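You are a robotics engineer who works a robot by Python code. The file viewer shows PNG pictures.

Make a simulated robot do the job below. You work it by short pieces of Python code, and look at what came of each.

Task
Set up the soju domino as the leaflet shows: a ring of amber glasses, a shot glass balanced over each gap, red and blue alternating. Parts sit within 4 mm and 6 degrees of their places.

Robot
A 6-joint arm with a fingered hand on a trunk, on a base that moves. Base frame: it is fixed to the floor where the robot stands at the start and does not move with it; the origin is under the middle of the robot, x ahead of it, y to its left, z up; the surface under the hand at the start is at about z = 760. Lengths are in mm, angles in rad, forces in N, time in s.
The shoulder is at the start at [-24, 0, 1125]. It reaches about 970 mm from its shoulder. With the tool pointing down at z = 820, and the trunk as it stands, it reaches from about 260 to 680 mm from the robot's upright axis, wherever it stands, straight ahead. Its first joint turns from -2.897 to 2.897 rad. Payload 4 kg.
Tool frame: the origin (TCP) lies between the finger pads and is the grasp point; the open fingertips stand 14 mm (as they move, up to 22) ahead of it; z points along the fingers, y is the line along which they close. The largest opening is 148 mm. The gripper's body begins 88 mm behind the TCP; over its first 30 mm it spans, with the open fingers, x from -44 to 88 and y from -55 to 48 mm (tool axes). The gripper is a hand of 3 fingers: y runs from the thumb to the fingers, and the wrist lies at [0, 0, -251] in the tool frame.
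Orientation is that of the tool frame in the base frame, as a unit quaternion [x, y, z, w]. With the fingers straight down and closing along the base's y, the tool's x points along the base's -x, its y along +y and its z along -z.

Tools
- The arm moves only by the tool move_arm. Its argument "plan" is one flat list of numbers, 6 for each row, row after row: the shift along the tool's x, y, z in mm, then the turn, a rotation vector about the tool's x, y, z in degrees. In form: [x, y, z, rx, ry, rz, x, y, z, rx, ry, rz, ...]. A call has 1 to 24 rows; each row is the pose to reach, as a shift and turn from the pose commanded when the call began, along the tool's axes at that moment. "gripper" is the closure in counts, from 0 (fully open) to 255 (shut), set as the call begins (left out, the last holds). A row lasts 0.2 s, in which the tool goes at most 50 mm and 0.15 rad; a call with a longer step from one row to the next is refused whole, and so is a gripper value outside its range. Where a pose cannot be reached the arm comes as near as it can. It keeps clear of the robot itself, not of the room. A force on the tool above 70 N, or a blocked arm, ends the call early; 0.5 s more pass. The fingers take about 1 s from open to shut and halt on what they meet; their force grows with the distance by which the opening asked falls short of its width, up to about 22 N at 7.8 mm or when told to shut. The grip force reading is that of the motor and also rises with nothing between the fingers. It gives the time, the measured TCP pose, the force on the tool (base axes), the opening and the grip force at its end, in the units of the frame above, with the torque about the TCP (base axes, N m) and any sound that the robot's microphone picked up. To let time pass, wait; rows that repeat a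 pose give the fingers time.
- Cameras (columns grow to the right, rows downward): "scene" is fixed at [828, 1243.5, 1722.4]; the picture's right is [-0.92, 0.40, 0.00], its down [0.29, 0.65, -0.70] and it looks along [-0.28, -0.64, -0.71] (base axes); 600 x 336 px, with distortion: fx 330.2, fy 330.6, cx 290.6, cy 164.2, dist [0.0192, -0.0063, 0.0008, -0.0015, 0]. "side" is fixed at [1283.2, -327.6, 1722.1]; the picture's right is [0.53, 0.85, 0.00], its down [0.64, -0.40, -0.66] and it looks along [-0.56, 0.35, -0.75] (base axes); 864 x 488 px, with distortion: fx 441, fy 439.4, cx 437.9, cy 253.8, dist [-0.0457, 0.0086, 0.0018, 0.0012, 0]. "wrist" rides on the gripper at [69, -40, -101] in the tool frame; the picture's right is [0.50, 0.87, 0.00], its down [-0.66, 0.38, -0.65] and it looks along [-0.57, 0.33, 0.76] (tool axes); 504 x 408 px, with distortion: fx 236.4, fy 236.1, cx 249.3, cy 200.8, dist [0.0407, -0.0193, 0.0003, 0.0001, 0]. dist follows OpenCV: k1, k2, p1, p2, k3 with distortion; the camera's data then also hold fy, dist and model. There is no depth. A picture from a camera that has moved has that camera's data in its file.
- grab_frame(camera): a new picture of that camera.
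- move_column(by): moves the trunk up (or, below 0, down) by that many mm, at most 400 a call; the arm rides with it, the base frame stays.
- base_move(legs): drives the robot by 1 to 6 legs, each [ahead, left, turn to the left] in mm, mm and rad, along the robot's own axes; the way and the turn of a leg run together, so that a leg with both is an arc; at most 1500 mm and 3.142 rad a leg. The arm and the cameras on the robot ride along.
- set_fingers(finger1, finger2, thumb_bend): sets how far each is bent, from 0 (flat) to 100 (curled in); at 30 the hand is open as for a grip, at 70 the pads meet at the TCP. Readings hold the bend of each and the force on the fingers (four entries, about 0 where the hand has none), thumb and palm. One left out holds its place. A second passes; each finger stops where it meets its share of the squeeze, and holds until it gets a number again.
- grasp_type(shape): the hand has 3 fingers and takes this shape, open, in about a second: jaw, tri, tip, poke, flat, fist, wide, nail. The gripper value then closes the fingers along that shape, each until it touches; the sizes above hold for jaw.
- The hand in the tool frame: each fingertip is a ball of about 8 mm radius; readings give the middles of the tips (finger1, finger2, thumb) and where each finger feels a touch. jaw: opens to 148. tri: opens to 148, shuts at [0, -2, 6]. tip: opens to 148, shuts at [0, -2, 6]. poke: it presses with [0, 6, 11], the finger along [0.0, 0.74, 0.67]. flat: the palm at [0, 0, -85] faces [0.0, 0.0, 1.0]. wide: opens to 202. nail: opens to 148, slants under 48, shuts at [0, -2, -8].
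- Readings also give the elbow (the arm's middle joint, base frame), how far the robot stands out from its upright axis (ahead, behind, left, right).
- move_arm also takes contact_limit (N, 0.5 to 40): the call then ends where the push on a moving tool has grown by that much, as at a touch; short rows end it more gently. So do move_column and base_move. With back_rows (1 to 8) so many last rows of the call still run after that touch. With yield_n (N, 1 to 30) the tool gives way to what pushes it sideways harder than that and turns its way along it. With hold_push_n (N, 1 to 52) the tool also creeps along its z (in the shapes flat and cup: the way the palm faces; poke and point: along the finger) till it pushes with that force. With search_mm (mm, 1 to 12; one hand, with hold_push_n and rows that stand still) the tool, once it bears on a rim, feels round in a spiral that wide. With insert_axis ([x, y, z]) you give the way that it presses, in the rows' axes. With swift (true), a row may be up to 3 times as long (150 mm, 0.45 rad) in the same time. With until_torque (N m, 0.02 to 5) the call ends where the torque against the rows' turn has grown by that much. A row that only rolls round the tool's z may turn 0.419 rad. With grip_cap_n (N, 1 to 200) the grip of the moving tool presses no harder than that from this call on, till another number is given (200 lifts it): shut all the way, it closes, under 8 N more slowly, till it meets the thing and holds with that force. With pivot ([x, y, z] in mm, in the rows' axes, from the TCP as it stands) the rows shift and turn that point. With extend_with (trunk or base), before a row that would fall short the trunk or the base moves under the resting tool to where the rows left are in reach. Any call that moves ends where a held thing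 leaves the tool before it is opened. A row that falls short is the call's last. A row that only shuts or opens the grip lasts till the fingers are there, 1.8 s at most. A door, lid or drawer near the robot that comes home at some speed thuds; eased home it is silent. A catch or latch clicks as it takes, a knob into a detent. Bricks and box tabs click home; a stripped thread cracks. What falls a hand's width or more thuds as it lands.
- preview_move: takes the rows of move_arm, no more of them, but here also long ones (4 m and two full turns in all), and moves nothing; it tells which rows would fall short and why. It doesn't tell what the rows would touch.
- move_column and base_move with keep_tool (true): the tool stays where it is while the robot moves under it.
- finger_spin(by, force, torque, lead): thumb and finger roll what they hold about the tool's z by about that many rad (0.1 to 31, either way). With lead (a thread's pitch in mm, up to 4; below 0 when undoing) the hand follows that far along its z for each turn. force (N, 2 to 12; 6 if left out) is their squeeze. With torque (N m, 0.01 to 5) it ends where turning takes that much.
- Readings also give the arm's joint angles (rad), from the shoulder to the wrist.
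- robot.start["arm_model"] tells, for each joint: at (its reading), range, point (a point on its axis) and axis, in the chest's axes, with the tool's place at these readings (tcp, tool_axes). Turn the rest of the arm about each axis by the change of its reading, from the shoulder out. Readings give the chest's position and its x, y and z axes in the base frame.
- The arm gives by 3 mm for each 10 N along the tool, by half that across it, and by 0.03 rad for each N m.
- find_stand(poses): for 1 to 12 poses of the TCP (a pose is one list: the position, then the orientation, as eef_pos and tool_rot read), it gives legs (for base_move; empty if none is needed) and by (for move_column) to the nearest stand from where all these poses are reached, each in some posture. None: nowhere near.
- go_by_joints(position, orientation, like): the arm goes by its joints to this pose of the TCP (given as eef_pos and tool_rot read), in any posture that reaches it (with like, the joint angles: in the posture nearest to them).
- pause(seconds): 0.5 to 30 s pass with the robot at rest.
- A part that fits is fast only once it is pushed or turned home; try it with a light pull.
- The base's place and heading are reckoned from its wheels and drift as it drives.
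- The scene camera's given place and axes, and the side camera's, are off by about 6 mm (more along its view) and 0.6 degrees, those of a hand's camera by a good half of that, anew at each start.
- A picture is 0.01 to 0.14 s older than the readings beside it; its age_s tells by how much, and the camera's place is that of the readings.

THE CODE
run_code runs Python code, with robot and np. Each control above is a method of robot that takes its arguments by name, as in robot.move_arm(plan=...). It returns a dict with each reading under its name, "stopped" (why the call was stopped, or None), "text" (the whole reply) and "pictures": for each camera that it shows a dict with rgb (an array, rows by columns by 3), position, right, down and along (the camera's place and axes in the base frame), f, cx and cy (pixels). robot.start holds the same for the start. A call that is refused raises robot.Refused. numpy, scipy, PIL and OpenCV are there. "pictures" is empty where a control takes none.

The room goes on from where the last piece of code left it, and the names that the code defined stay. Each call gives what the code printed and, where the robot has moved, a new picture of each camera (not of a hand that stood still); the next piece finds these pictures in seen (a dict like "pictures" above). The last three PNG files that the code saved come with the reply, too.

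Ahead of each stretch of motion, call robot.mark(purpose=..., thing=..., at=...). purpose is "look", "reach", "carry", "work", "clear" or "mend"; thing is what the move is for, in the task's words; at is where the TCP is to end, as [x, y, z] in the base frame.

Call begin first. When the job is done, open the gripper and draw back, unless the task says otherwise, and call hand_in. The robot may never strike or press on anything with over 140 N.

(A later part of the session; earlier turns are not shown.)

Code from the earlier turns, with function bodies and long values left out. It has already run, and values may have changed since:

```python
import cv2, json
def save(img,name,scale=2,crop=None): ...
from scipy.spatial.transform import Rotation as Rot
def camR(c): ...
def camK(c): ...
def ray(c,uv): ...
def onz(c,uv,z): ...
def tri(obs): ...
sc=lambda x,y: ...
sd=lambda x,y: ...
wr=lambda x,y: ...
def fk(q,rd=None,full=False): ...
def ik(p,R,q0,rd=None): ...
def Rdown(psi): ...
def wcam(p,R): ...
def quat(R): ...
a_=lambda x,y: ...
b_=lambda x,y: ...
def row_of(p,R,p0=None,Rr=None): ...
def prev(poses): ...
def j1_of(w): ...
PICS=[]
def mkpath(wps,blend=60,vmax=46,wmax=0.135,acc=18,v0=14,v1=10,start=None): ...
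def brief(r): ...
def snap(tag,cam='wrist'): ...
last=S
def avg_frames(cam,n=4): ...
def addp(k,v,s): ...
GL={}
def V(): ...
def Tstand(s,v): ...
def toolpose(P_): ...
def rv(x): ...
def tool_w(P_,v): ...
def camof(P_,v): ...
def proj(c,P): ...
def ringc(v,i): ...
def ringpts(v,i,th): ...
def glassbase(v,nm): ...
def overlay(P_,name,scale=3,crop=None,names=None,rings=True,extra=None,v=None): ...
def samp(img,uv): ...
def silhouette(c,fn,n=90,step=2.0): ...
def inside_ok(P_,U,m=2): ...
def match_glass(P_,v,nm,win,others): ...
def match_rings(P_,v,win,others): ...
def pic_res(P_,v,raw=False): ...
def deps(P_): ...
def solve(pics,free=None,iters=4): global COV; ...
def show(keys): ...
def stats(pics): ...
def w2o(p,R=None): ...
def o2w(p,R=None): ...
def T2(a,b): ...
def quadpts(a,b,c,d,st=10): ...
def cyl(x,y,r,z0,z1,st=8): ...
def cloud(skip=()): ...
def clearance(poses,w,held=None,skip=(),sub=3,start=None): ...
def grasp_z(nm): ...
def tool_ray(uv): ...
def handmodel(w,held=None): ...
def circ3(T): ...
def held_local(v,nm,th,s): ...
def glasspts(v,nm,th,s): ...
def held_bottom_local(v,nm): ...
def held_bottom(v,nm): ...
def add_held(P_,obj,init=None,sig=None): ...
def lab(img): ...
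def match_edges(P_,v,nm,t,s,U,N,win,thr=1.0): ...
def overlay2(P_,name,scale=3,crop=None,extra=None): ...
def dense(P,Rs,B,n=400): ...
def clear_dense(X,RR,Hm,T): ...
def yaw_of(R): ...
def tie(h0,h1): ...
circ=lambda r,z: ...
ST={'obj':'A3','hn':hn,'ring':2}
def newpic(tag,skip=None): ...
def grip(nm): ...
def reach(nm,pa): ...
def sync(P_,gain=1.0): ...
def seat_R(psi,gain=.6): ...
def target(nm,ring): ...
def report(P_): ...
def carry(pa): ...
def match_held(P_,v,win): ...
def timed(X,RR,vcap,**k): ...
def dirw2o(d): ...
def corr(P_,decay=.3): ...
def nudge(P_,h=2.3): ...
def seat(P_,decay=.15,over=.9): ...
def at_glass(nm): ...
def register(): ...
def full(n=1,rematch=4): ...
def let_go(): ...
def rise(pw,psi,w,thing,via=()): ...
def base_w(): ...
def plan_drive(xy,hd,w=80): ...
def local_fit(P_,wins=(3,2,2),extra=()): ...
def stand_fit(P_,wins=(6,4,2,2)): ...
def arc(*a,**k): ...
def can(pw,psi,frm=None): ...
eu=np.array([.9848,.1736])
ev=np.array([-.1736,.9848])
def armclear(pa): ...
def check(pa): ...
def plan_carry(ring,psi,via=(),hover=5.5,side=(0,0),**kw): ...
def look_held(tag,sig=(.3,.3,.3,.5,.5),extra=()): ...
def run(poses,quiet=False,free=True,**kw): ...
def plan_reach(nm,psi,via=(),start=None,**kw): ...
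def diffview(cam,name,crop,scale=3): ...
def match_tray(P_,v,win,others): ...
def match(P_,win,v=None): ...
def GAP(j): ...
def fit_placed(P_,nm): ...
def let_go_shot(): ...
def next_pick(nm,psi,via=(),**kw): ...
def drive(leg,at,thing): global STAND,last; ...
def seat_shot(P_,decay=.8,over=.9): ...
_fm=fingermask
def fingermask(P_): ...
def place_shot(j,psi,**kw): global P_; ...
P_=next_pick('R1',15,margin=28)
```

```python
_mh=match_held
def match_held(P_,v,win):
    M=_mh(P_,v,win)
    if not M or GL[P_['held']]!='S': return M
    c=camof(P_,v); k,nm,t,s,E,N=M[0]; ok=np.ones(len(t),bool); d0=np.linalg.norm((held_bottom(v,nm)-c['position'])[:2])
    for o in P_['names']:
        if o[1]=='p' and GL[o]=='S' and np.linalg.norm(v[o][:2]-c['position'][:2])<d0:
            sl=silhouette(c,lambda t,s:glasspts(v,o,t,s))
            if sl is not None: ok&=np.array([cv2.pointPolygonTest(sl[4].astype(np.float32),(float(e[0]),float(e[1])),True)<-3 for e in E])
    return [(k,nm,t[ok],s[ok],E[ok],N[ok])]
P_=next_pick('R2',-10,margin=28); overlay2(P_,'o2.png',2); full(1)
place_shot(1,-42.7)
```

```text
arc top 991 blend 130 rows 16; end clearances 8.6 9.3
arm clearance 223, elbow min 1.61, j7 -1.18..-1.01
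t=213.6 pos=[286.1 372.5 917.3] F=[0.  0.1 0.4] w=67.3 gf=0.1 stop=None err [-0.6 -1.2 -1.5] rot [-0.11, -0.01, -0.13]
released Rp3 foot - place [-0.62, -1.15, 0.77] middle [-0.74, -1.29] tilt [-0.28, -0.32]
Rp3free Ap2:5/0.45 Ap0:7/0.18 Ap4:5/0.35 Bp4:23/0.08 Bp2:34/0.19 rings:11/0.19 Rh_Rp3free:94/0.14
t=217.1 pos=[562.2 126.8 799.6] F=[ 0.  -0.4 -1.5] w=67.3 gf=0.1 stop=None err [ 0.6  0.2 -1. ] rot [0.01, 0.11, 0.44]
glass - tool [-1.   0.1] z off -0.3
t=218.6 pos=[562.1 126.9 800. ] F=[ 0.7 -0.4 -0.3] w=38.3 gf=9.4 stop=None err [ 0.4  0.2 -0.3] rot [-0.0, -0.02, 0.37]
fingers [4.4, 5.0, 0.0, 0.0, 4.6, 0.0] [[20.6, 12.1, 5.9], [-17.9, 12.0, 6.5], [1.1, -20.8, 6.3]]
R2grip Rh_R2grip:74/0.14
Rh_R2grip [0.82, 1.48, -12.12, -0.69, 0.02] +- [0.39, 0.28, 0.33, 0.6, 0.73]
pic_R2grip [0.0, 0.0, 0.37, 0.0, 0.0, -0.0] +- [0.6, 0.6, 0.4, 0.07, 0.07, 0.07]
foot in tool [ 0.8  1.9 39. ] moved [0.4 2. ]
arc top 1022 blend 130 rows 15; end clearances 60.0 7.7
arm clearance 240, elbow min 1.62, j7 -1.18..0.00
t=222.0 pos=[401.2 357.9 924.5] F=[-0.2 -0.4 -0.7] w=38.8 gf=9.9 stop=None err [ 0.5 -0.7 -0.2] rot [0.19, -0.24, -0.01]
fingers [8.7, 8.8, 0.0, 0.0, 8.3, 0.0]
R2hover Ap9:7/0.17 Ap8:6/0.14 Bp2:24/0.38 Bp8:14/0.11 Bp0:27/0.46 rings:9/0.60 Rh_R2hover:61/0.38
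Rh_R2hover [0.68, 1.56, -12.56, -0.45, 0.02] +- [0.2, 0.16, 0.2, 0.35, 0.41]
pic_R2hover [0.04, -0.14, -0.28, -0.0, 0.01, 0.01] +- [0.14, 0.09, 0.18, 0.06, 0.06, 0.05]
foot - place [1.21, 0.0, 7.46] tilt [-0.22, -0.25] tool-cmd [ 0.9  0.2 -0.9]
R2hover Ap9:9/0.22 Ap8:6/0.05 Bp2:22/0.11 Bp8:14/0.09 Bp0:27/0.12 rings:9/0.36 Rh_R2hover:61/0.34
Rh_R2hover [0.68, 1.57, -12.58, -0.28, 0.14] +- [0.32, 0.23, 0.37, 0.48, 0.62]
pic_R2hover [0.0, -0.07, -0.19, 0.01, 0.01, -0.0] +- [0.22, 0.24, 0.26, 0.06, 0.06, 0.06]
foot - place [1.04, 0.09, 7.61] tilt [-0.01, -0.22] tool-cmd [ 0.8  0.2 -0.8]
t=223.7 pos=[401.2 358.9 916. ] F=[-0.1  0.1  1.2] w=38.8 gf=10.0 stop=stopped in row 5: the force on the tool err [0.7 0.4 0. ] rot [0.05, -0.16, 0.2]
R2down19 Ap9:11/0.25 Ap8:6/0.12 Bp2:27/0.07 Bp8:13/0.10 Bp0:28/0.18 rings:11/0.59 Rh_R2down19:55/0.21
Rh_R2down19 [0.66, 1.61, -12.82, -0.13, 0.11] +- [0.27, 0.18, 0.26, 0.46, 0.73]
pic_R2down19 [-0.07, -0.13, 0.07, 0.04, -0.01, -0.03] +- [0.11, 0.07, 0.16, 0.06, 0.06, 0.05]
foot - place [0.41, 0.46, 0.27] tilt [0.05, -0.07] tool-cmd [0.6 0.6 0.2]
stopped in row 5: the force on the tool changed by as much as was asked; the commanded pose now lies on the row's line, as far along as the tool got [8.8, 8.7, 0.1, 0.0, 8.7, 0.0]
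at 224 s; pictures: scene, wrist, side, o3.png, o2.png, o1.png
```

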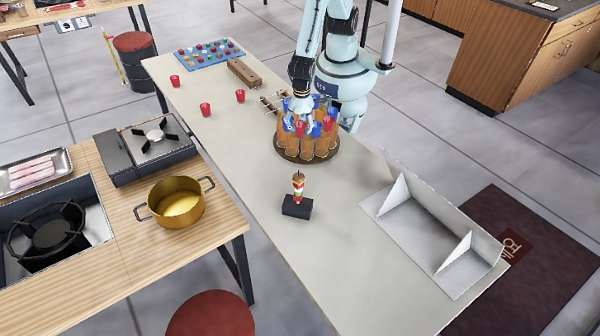

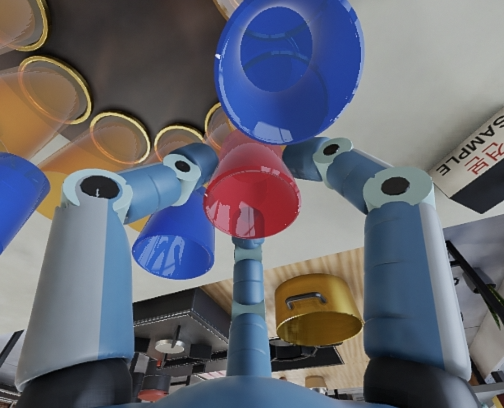

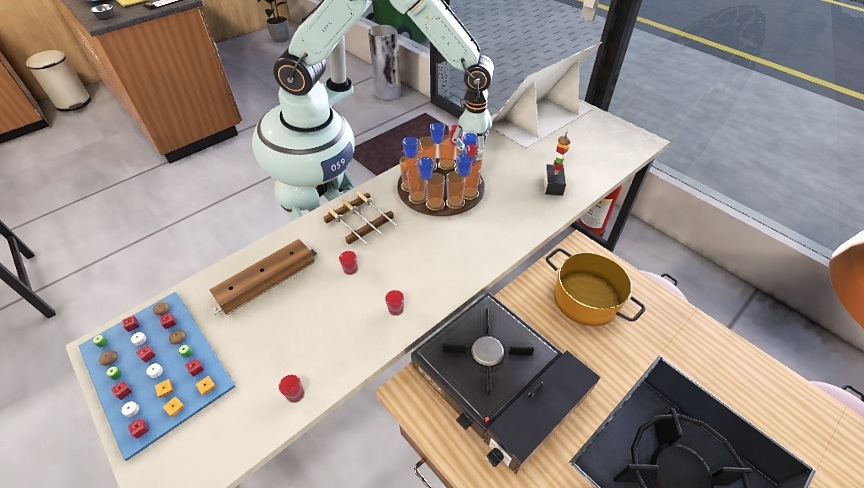

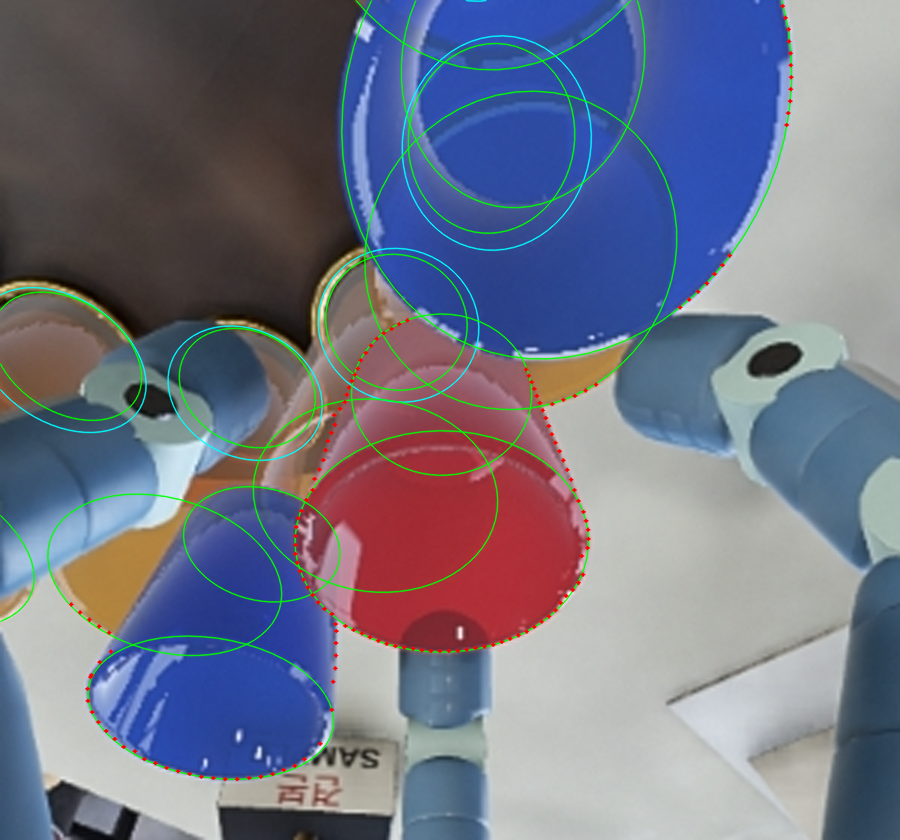

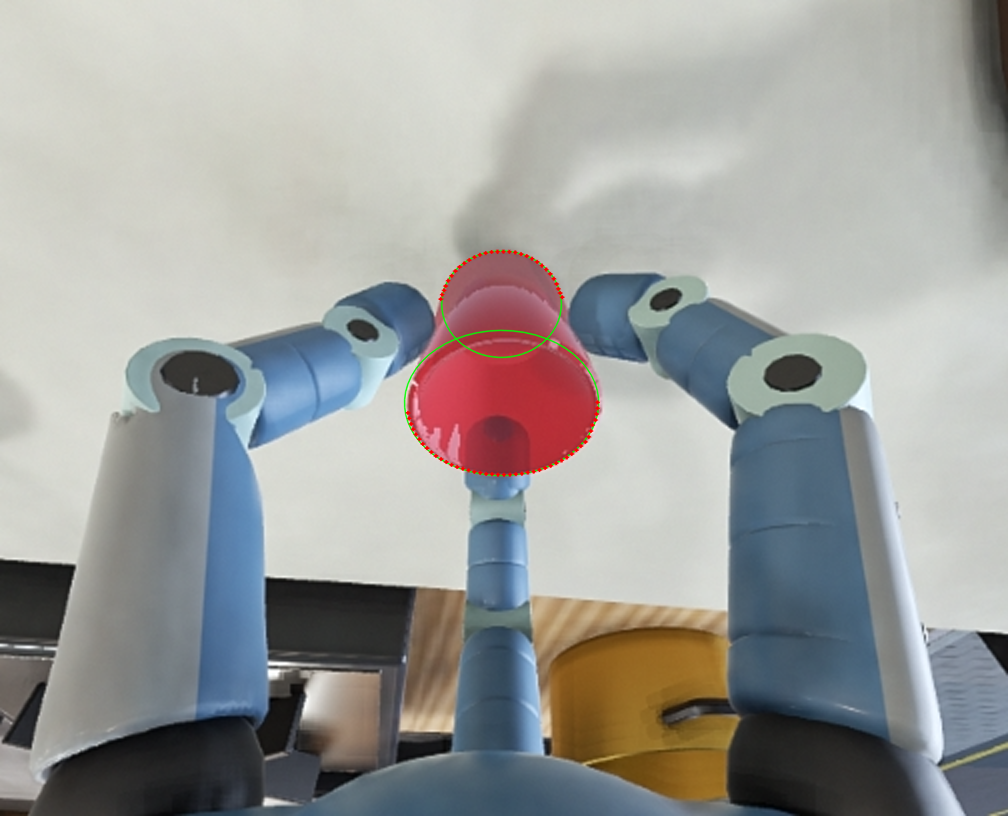

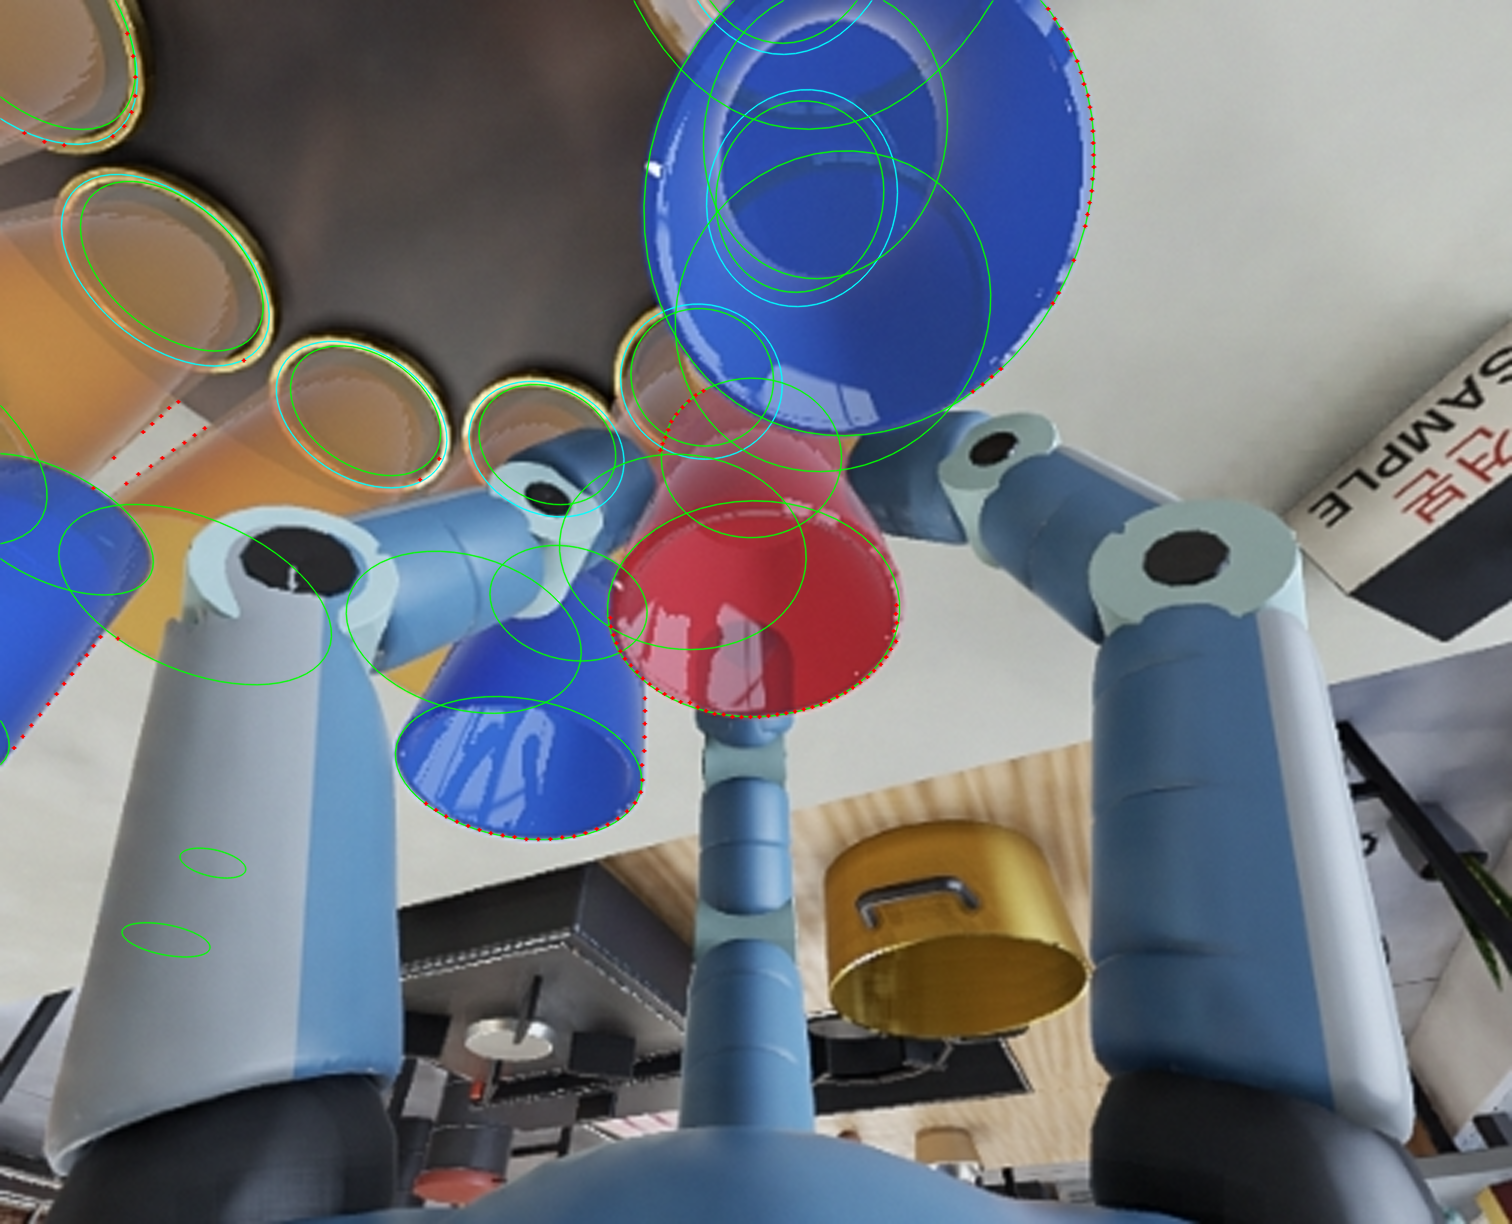

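```python
v=V(); c0=camof(PICS[0],v); cs=camof(PICS[4],v); cc=camof(PICS[3],v)
for a,b in [((395,297),(381,640)),((512,335),(427,612)),((620,373),(470,586)),((328,108),(320,622))]:
    X,e=tri([(c0,wr(*a)),(cs,sd(*b))]); d=X[:2]-v['R4']; print(X,np.array(e),'dist %.0f dir %.0f'%(np.linalg.norm(d),np.degrees(np.arctan2(d[1],d[0]))))
for a,b in [((394,178),(180,628)),((362,190),(222,676))]:
    X,e=tri([(cc,sc(*a)),(cs,sd(*b))]); d=X[:2]-v['R4']; print(X,np.array(e),'dist %.0f dir %.0f'%(np.linalg.norm(d),np.degrees(np.arctan2(d[1],d[0]))))
T=cloud(skip=('R4',)); Hm=handmodel(68)
for ps in range(-60,61,10):
    p,R=w2o(np.r_[v['R4'],798],Rdown(ps)); print(ps,clear_dense(np.array([p]),Rot.from_matrix([R]),Hm,T))
save(seen['side']['rgb'],'z.png',6,(270,190,420,310))
```

```text
[453.  -48.3 788.6] [0.1 0.1] dist 85 dir 118
[442.9   5.8 788.5] [0.3 0.3] dist 138 dir 111
[433.7  59.3 788.6] [0.5 0.5] dist 192 dir 108
[392.8 -88.1 782. ] [1.8 1.8] dist 106 dir 161
[ 350.9 -208.8  801.7] [1.5 1.5] dist 166 dir -149
[ 417.1 -196.8  795.7] [3.8 3.8] dist 106 dir -136
-60 [32.3]
-50 [24.9]
-40 [16.9]
-30 [9.3]
-20 [3.4]
-10 [2.4]
0 [7.3]
10 [13.8]
20 [21.]
30 [28.9]
40 [37.]
50 [39.5]
60 [32.3]
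at 224 s; pictures: z.png
```

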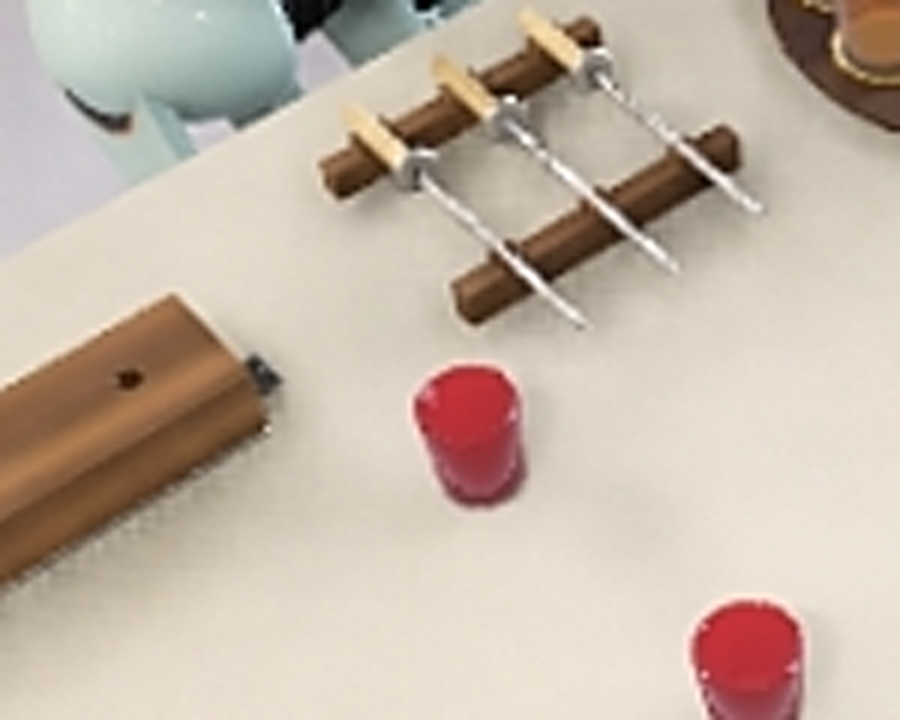

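```python
P_=next_pick('R4',-56,margin=28); overlay2(P_,'o2.png',2); full(1)
place_shot(5,-18.7)
```

```text
arc top 1000 blend 130 rows 19; end clearances 7.7 9.4
arm clearance 198, elbow min 1.72, j7 -0.98..0.00
t=224.9 pos=[401.3 359.  915.9] F=[ 0.4 -0.1 -0.4] w=67.3 gf=0.0 stop=None err [ 0.8  0.5 -0.1] rot [0.05, -0.16, 0.2]
released Rp1 foot - place [-0.01, 0.68, 0.98] middle [-0.18, 0.8] tilt [-0.4, 0.27]
Rp1free Ap0:5/0.08 Ap9:5/0.13 Ap8:5/0.13 Bp2:28/0.06 Bp0:37/0.20 rings:11/0.41 Rh_Rp1free:90/0.15
t=229.1 pos=[ 501.9 -116.6  804.3] F=[ 0.7  0.1 -0.5] w=67.3 gf=0.0 stop=None err [0.3 1.3 3.8] rot [0.21, 0.15, 0.26]
glass - tool [-0.2 -1.1] z off 2.0
t=230.6 pos=[ 501.6 -116.8  804.1] F=[0.5 0.2 0.2] w=40.0 gf=6.8 stop=None err [-0.1  0.7  3. ] rot [0.18, 0.13, 0.22]
fingers [5.2, 5.2, 0.0, 0.0, 5.4, 0.1] [[18.6, 10.9, 4.7], [-19.1, 11.5, 4.8], [0.8, -22.0, 4.7]]
R4grip R3:16/0.16 R5:26/0.18 Rh_R4grip:71/0.11
Rh_R4grip [-0.47, -0.08, -10.1, -0.17, -0.1] +- [0.4, 0.26, 0.31, 0.57, 0.72]
pic_R4grip [0.14, -0.47, -0.86, -0.0, 0.0, -0.0] +- [0.46, 0.32, 0.32, 0.06, 0.06, 0.06]
foot in tool [-0.5  0.  41. ] moved [-0.   0.7]
arc top 1022 blend 130 rows 19; end clearances 30.5 9.9
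arm clearance 217, elbow min 1.88, j7 -0.97..-0.19
t=234.9 pos=[239.5 266.8 925.4] F=[-0.7  0.2 -0.6] w=40.0 gf=9.3 stop=None err [ 1.5 -1.8 -1.3] rot [0.1, 0.02, -0.22]
fingers [8.7, 8.6, 0.1, 0.0, 8.2, 0.0]
R4hover R3:12/0.14 Ap1:7/0.16 Ap0:13/0.18 Ap9:8/0.29 Bp8:8/0.39 Rp1:11/0.63 rings:11/0.22 T0:45/0.26 Rh_R4hover:71/0.19
Rh_R4hover [-0.58, -0.02, -10.5, -0.47, 0.06] +- [0.19, 0.16, 0.2, 0.35, 0.37]
pic_R4hover [0.81, 0.01, 0.1, 0.04, -0.01, -0.02] +- [0.21, 0.23, 0.31, 0.06, 0.06, 0.05]
foot - place [2.47, -1.41, 7.22] tilt [0.01, -0.56] tool-cmd [ 2.  -1.3 -0.8]
R4hover R3:12/0.16 Ap1:7/0.13 Ap0:13/0.18 Ap9:8/0.29 Bp8:8/0.13 Rp1:12/0.49 rings:11/0.21 T0:45/0.26 Rh_R4hover:71/0.15
Rh_R4hover [-0.49, -0.09, -10.54, -0.63, 0.07] +- [0.32, 0.22, 0.36, 0.46, 0.57]
pic_R4hover [0.76, 0.05, 0.14, 0.03, -0.0, -0.02] +- [0.26, 0.28, 0.33, 0.06, 0.06, 0.05]
foot - place [2.39, -1.31, 7.38] tilt [-0.03, -0.7] tool-cmd [ 2.  -1.3 -0.8]
t=236.6 pos=[238.1 269.  917.8] F=[ 0.  -0.3  0.3] w=40.0 gf=9.9 stop=stopped in row 5: the force on the tool  err [0.5 0.5 0. ] rot [0.08, 0.01, -0.32]
R4down20 R3:15/0.19 Ap0:9/0.15 Ap9:9/0.14 Bp2:5/0.31 Bp8:7/0.11 Rp1:7/0.35 rings:8/0.22 T0:44/0.34 Rh_R4down20:72/0.15
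Rh_R4down20 [-0.36, -0.05, -10.87, -0.56, 0.29] +- [0.26, 0.19, 0.26, 0.46, 0.51]
pic_R4down20 [0.35, 0.58, 0.01, 0.04, 0.02, 0.05] +- [0.21, 0.23, 0.29, 0.06, 0.06, 0.05]
foot - place [0.46, 1.25, 0.23] tilt [0.22, -0.75] tool-cmd [1.1 0.9 0.3]
stopped in row 5: the force on the tool changed by as much as was asked; the commanded pose now lies on the row's line, as far along as the tool got [9.3, 8.8, 0.1, 0.1, 8.3, 0.1]
at 237 s; pictures: scene, wrist, side, o3.png, o2.png, o1.png
```

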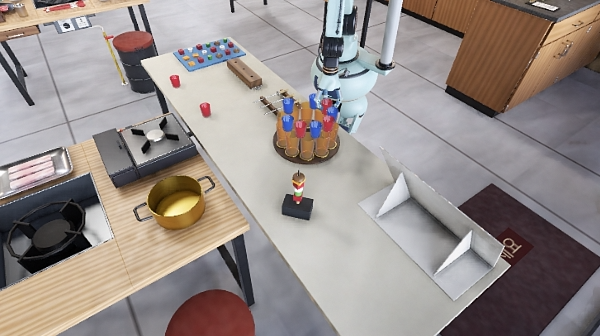

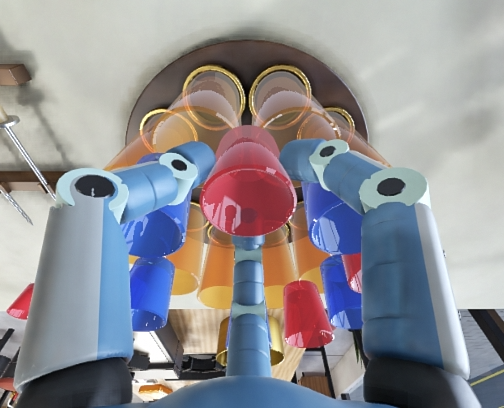

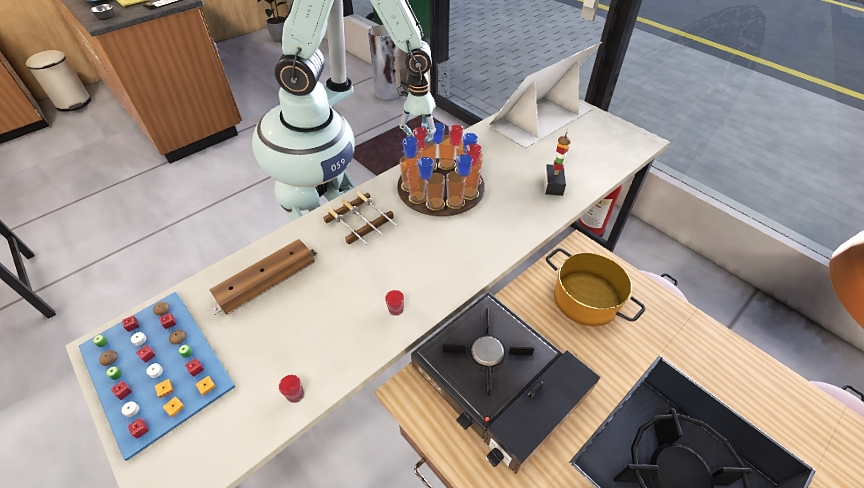

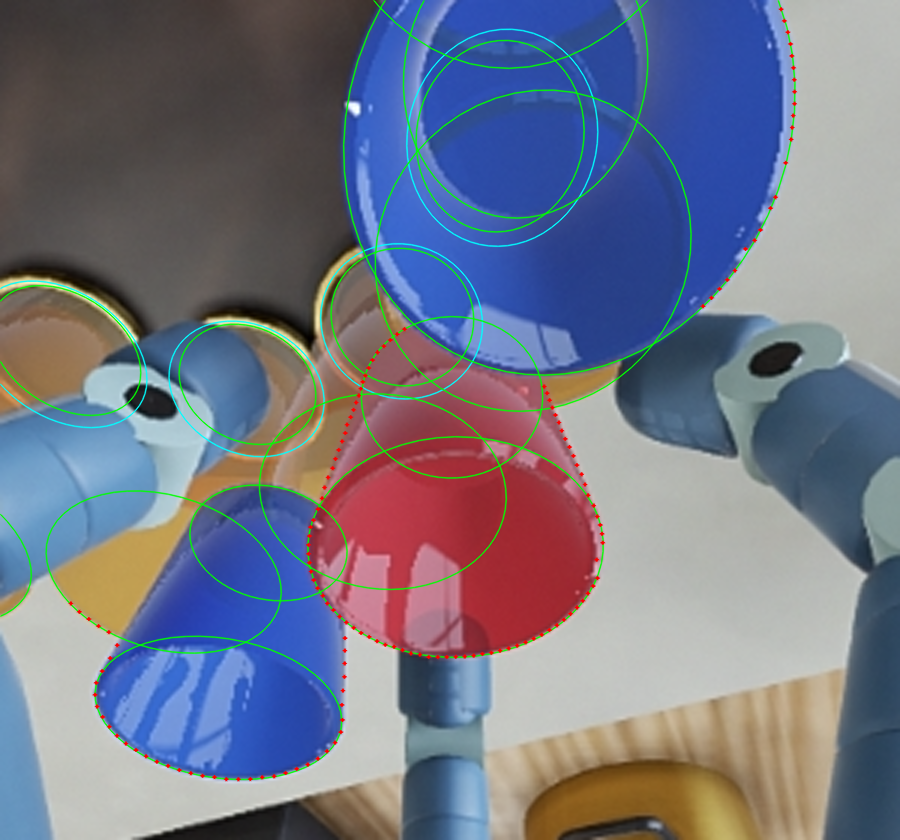

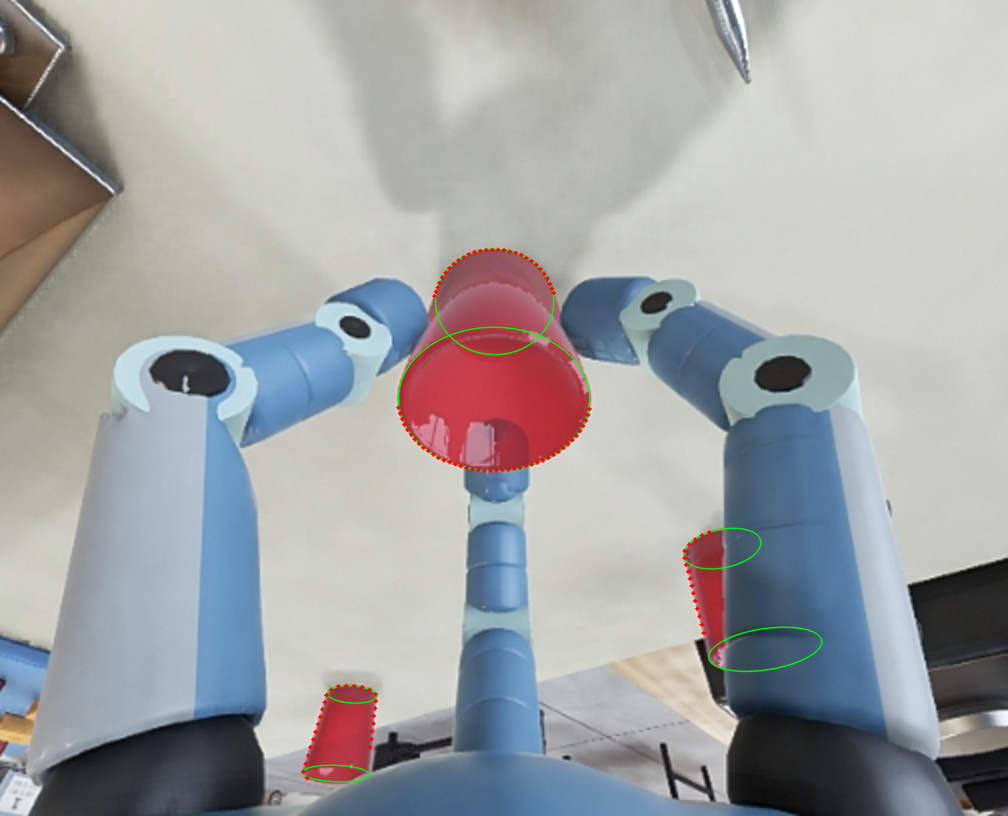

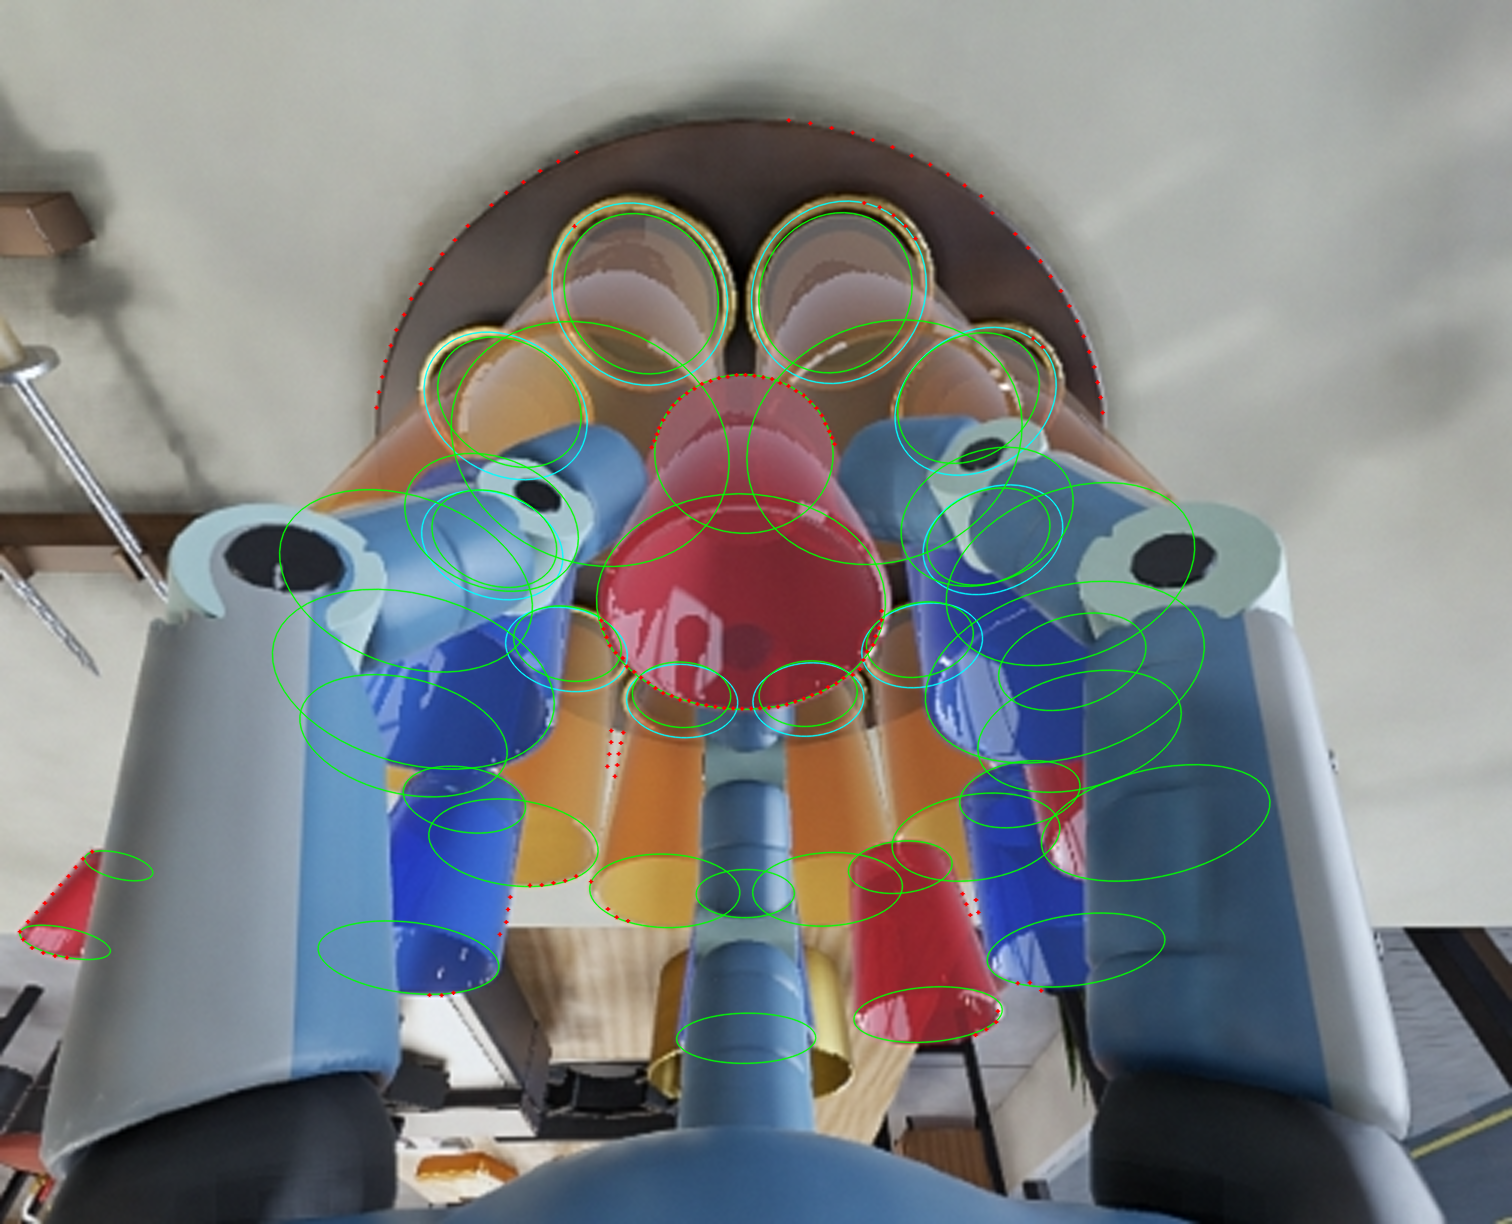

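```python
P_=next_pick('R3',-8,margin=28); overlay2(P_,'o2.png',2); full(1)
place_shot(9,5.3)
```

```text
arc top 990 blend 130 rows 20; end clearances 7.7 9.3
arm clearance 272, elbow min 1.02, j7 -1.57..-0.20
t=237.7 pos=[238.  268.9 917.7] F=[-0.3  0.9  0.6] w=68.5 gf=0.1 stop=None err [ 0.4  0.4 -0.1] rot [0.18, -0.12, -0.19]
released Rp5 foot - place [0.11, 1.08, 0.69] middle [-0.2, 1.02] tilt [-0.71, -0.15]
Rp5free Ap0:9/0.16 Ap9:10/0.15 Bp2:5/0.24 Bp8:16/0.15 Rp1:9/0.58 rings:9/0.21 T0:42/0.31 Rh_Rp5free:110/0.18
t=242.1 pos=[689.9 -72.2 803. ] F=[ 0.5 -0.2  0.3] w=68.6 gf=0.1 stop=None err [2.2 1.  2.5] rot [-0.11, 0.01, 0.15]
glass - tool [-2.1 -0.7] z off 2.0
t=243.8 pos=[689.7 -72.3 802.9] F=[ 0.7  0.  -0.7] w=40.6 gf=10.1 stop=None err [1.5 0.7 1.8] rot [-0.1, 0.01, 0.13]
fingers [7.4, 7.0, 0.1, 0.0, 6.6, 0.1] [[21.2, 12.8, 5.2], [-17.5, 9.7, 4.4], [1.0, -22.6, 4.0]]
R3grip Rh_R3grip:75/0.11
Rh_R3grip [0.91, -0.37, -8.83, 0.81, 2.23] +- [0.42, 0.29, 0.33, 0.59, 0.74]
pic_R3grip [0.0, 0.0, 0.55, -0.0, 0.0, 0.0] +- [0.6, 0.6, 0.4, 0.07, 0.07, 0.07]
foot in tool [ 2.4 -0.9 42.2] moved [-0.7 -0.1]
arc top 1010 blend 130 rows 17; end clearances 60.0 10.7
arm clearance 288, elbow min 1.03, j7 -1.57..-1.06
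t=247.6 pos=[423.1 246.8 929.6] F=[ 0.1 -0.4 -0.2] w=40.7 gf=10.1 stop=None err [-2.2 -0.4  1.6] rot [0.03, 0.14, -0.2]
fingers [9.9, 8.7, 0.0, 0.0, 7.9, 0.0]
R3hover Ap9:5/0.53 Ap3:14/0.26 Bp2:14/0.32 Bp8:32/0.11 Bp0:27/0.26 rings:12/0.40 Rh_R3hover:62/0.16
Rh_R3hover [0.69, -0.03, -9.06, 0.49, 1.98] +- [0.19, 0.16, 0.19, 0.37, 0.37]
pic_R3hover [-0.02, -0.33, -0.24, -0.01, 0.02, 0.02] +- [0.12, 0.09, 0.17, 0.06, 0.05, 0.05]
foot - place [-1.96, 0.14, 9.64] tilt [0.8, 0.08] tool-cmd [-1.6 -0.3  0.9]
R3hover Ap9:5/0.39 Ap3:13/0.22 Bp2:14/0.21 Bp8:32/0.08 Bp0:27/0.22 rings:12/0.31 Rh_R3hover:62/0.15
Rh_R3hover [0.68, -0.02, -9.09, 0.47, 1.97] +- [0.33, 0.23, 0.35, 0.49, 0.57]
pic_R3hover [-0.07, -0.28, -0.24, -0.01, 0.02, 0.01] +- [0.19, 0.21, 0.24, 0.06, 0.06, 0.05]
foot - place [-2.01, 0.21, 9.65] tilt [0.79, 0.05] tool-cmd [-1.6 -0.3  0.9]
t=248.8 pos=[424.8 247.2 919. ] F=[-0.5  0.2 -0.4] w=40.4 gf=10.7 stop=None err [-0.7  0.5 -0.5] rot [0.02, 0.12, -0.17]
R3down21 Ap2:9/0.58 Ap3:13/0.27 Bp2:14/0.38 Bp8:36/0.07 Bp0:29/0.14 rings:10/0.20 Rh_R3down21:59/0.20
Rh_R3down21 [0.67, 0.21, -9.28, 0.11, 1.8] +- [0.26, 0.2, 0.26, 0.55, 0.52]
pic_R3down21 [0.06, -0.56, 1.0, 0.01, -0.02, 0.02] +- [0.09, 0.08, 0.15, 0.06, 0.05, 0.04]
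foot - place [0.08, 1.05, 0.59] tilt [0.69, -0.41] tool-cmd [-0.3  0.5  0.6]
None [9.9, 9.4, 0.0, 0.0, 7.5, 0.0]
at 249 s; pictures: scene, wrist, side, o3.png, o2.png, o1.png
```

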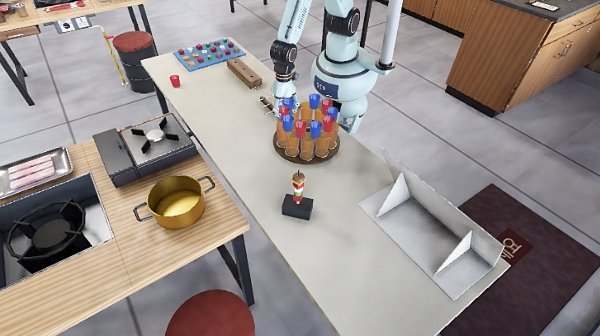

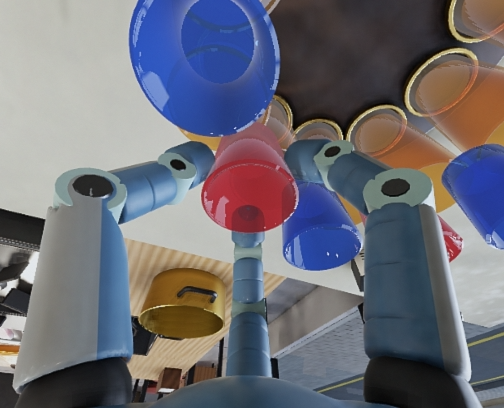

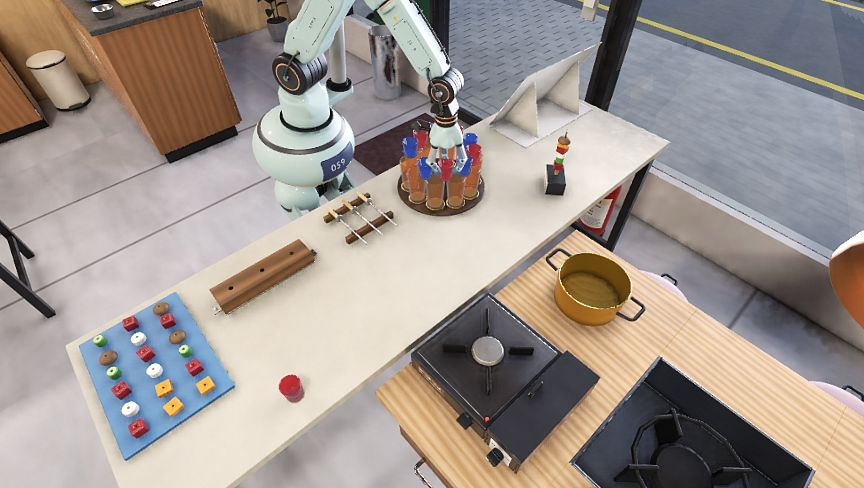

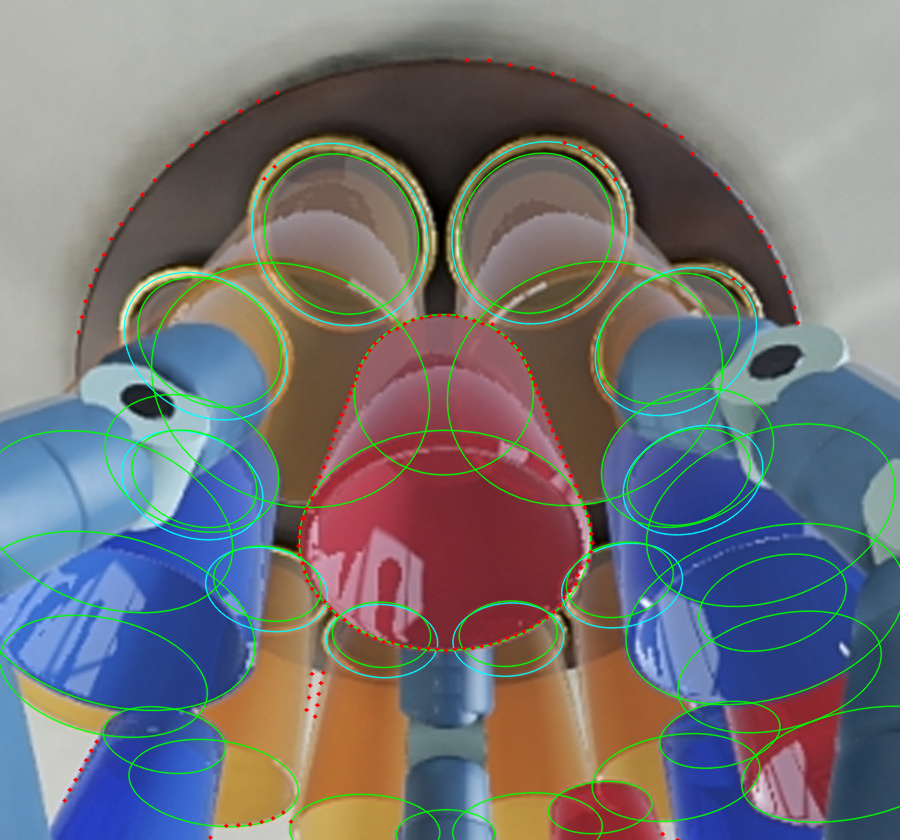

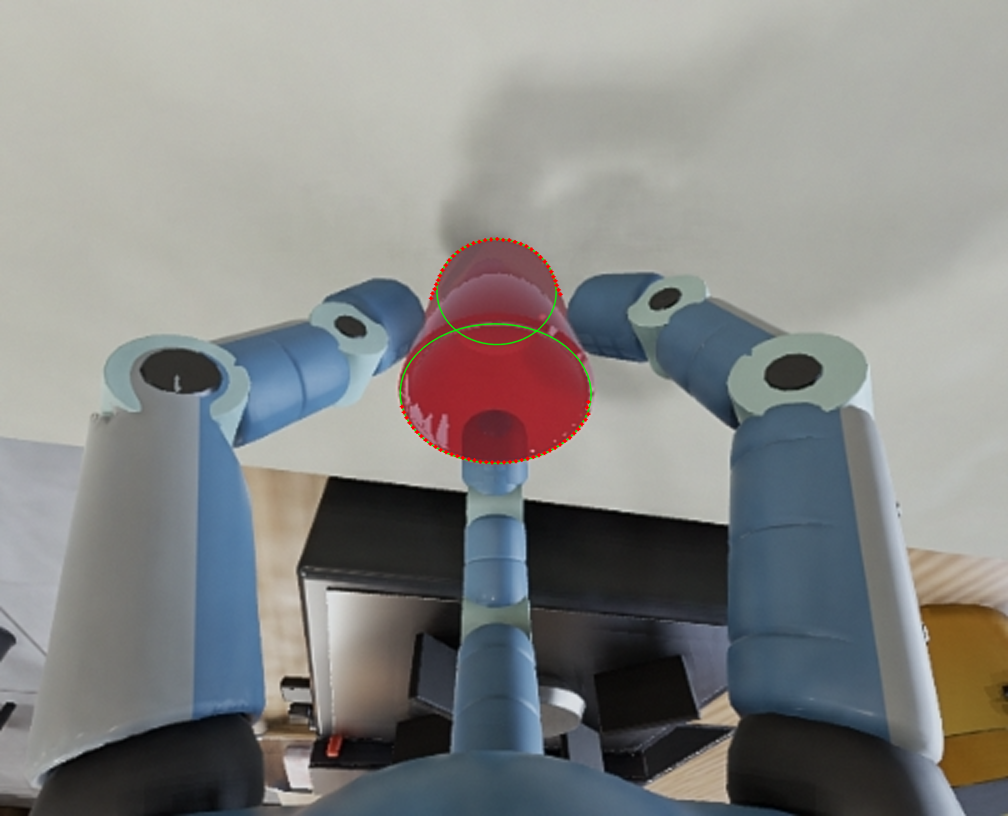

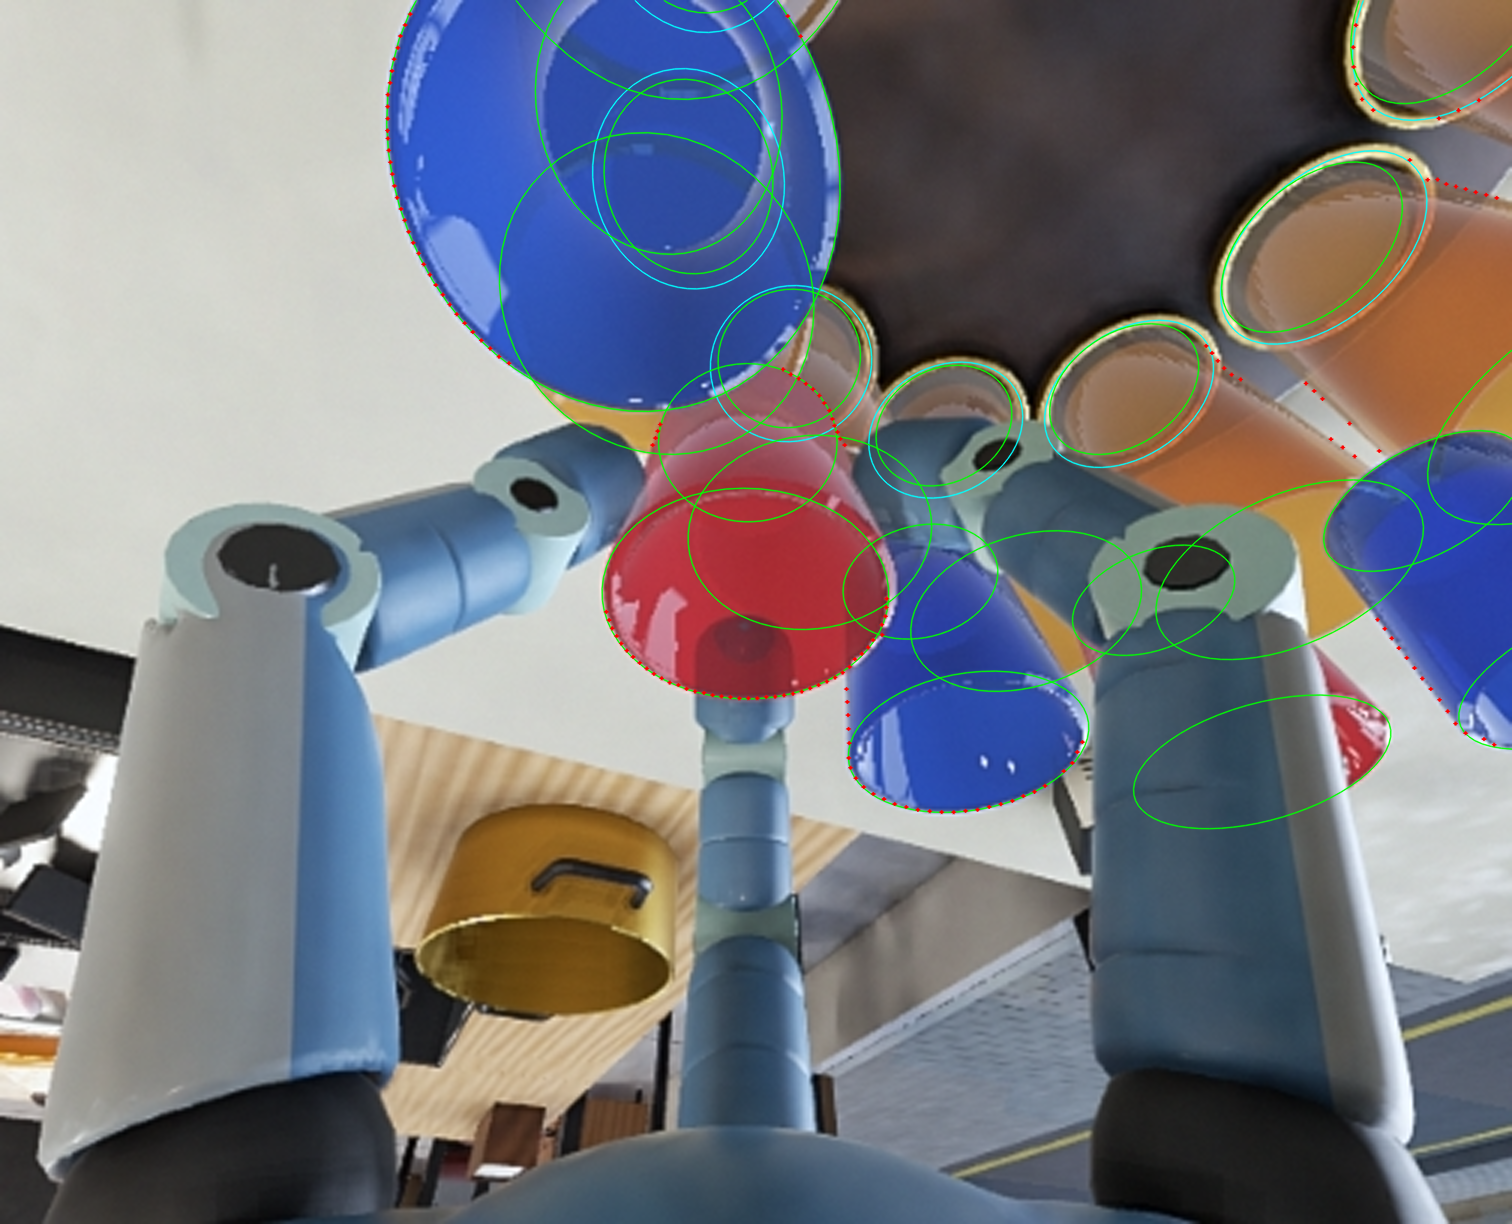

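```python
let_go_shot(); rise([580,5,990],-35,68,'red shot glass')
leg,at,cm=plan_drive(44*eu-355*ev,25,68)
if cm>35:
    drive(leg,at,'red shot glass'); P_=newpic('st4'); fingermask(P_); overlay(P_,'o1.png',3)
```

```text
t=250.0 pos=[424.8 247.2 919.3] F=[ 0.1 -0.4  0.4] w=68.4 gf=0.2 stop=None err [-0.7  0.5 -0.2] rot [0.02, 0.12, -0.17]
released Rp9 foot - place [-1.03, 0.98, 0.93] middle [-1.11, 0.98] tilt [-0.18, -0.0]
Rp9free Ap2:9/0.60 Ap9:6/0.17 Ap3:14/0.14 Bp2:6/0.62 Bp8:37/0.07 Bp0:32/0.14 rings:10/0.30 Rh_Rp9free:94/0.20
rise clearance [ 7.9  8.4 16.9 24.6 32.4 38.9 43.6 54.  60.  60.  60.  60.  60.  60.  60. ]
arm clearance 336, elbow min 1.54, j7 -1.07..-0.98
t=252.3 pos=[589.2  12.6 990.4] F=[0. 0. 1.] w=68.4 gf=0.1 stop=None err [0.9 2.4 0.4] rot [0.18, -0.18, 0.14]
leg [-90.14925935599895, -333.5846917511378, -0.0006768336606564618] hand clearance 60.0 hand ends [ 639.6 -335.2  990.1]
t=255.9 pos=[ 643.1 -315.4  989.2] F=[0.3 0.4 0. ] w=68.4 gf=0.0 stop=None [108.6, -327.5, 0.449] [58.1, -356.0, 1129.7]
at 256 s; pictures: scene, wrist, side, o3.png, o1.png
```

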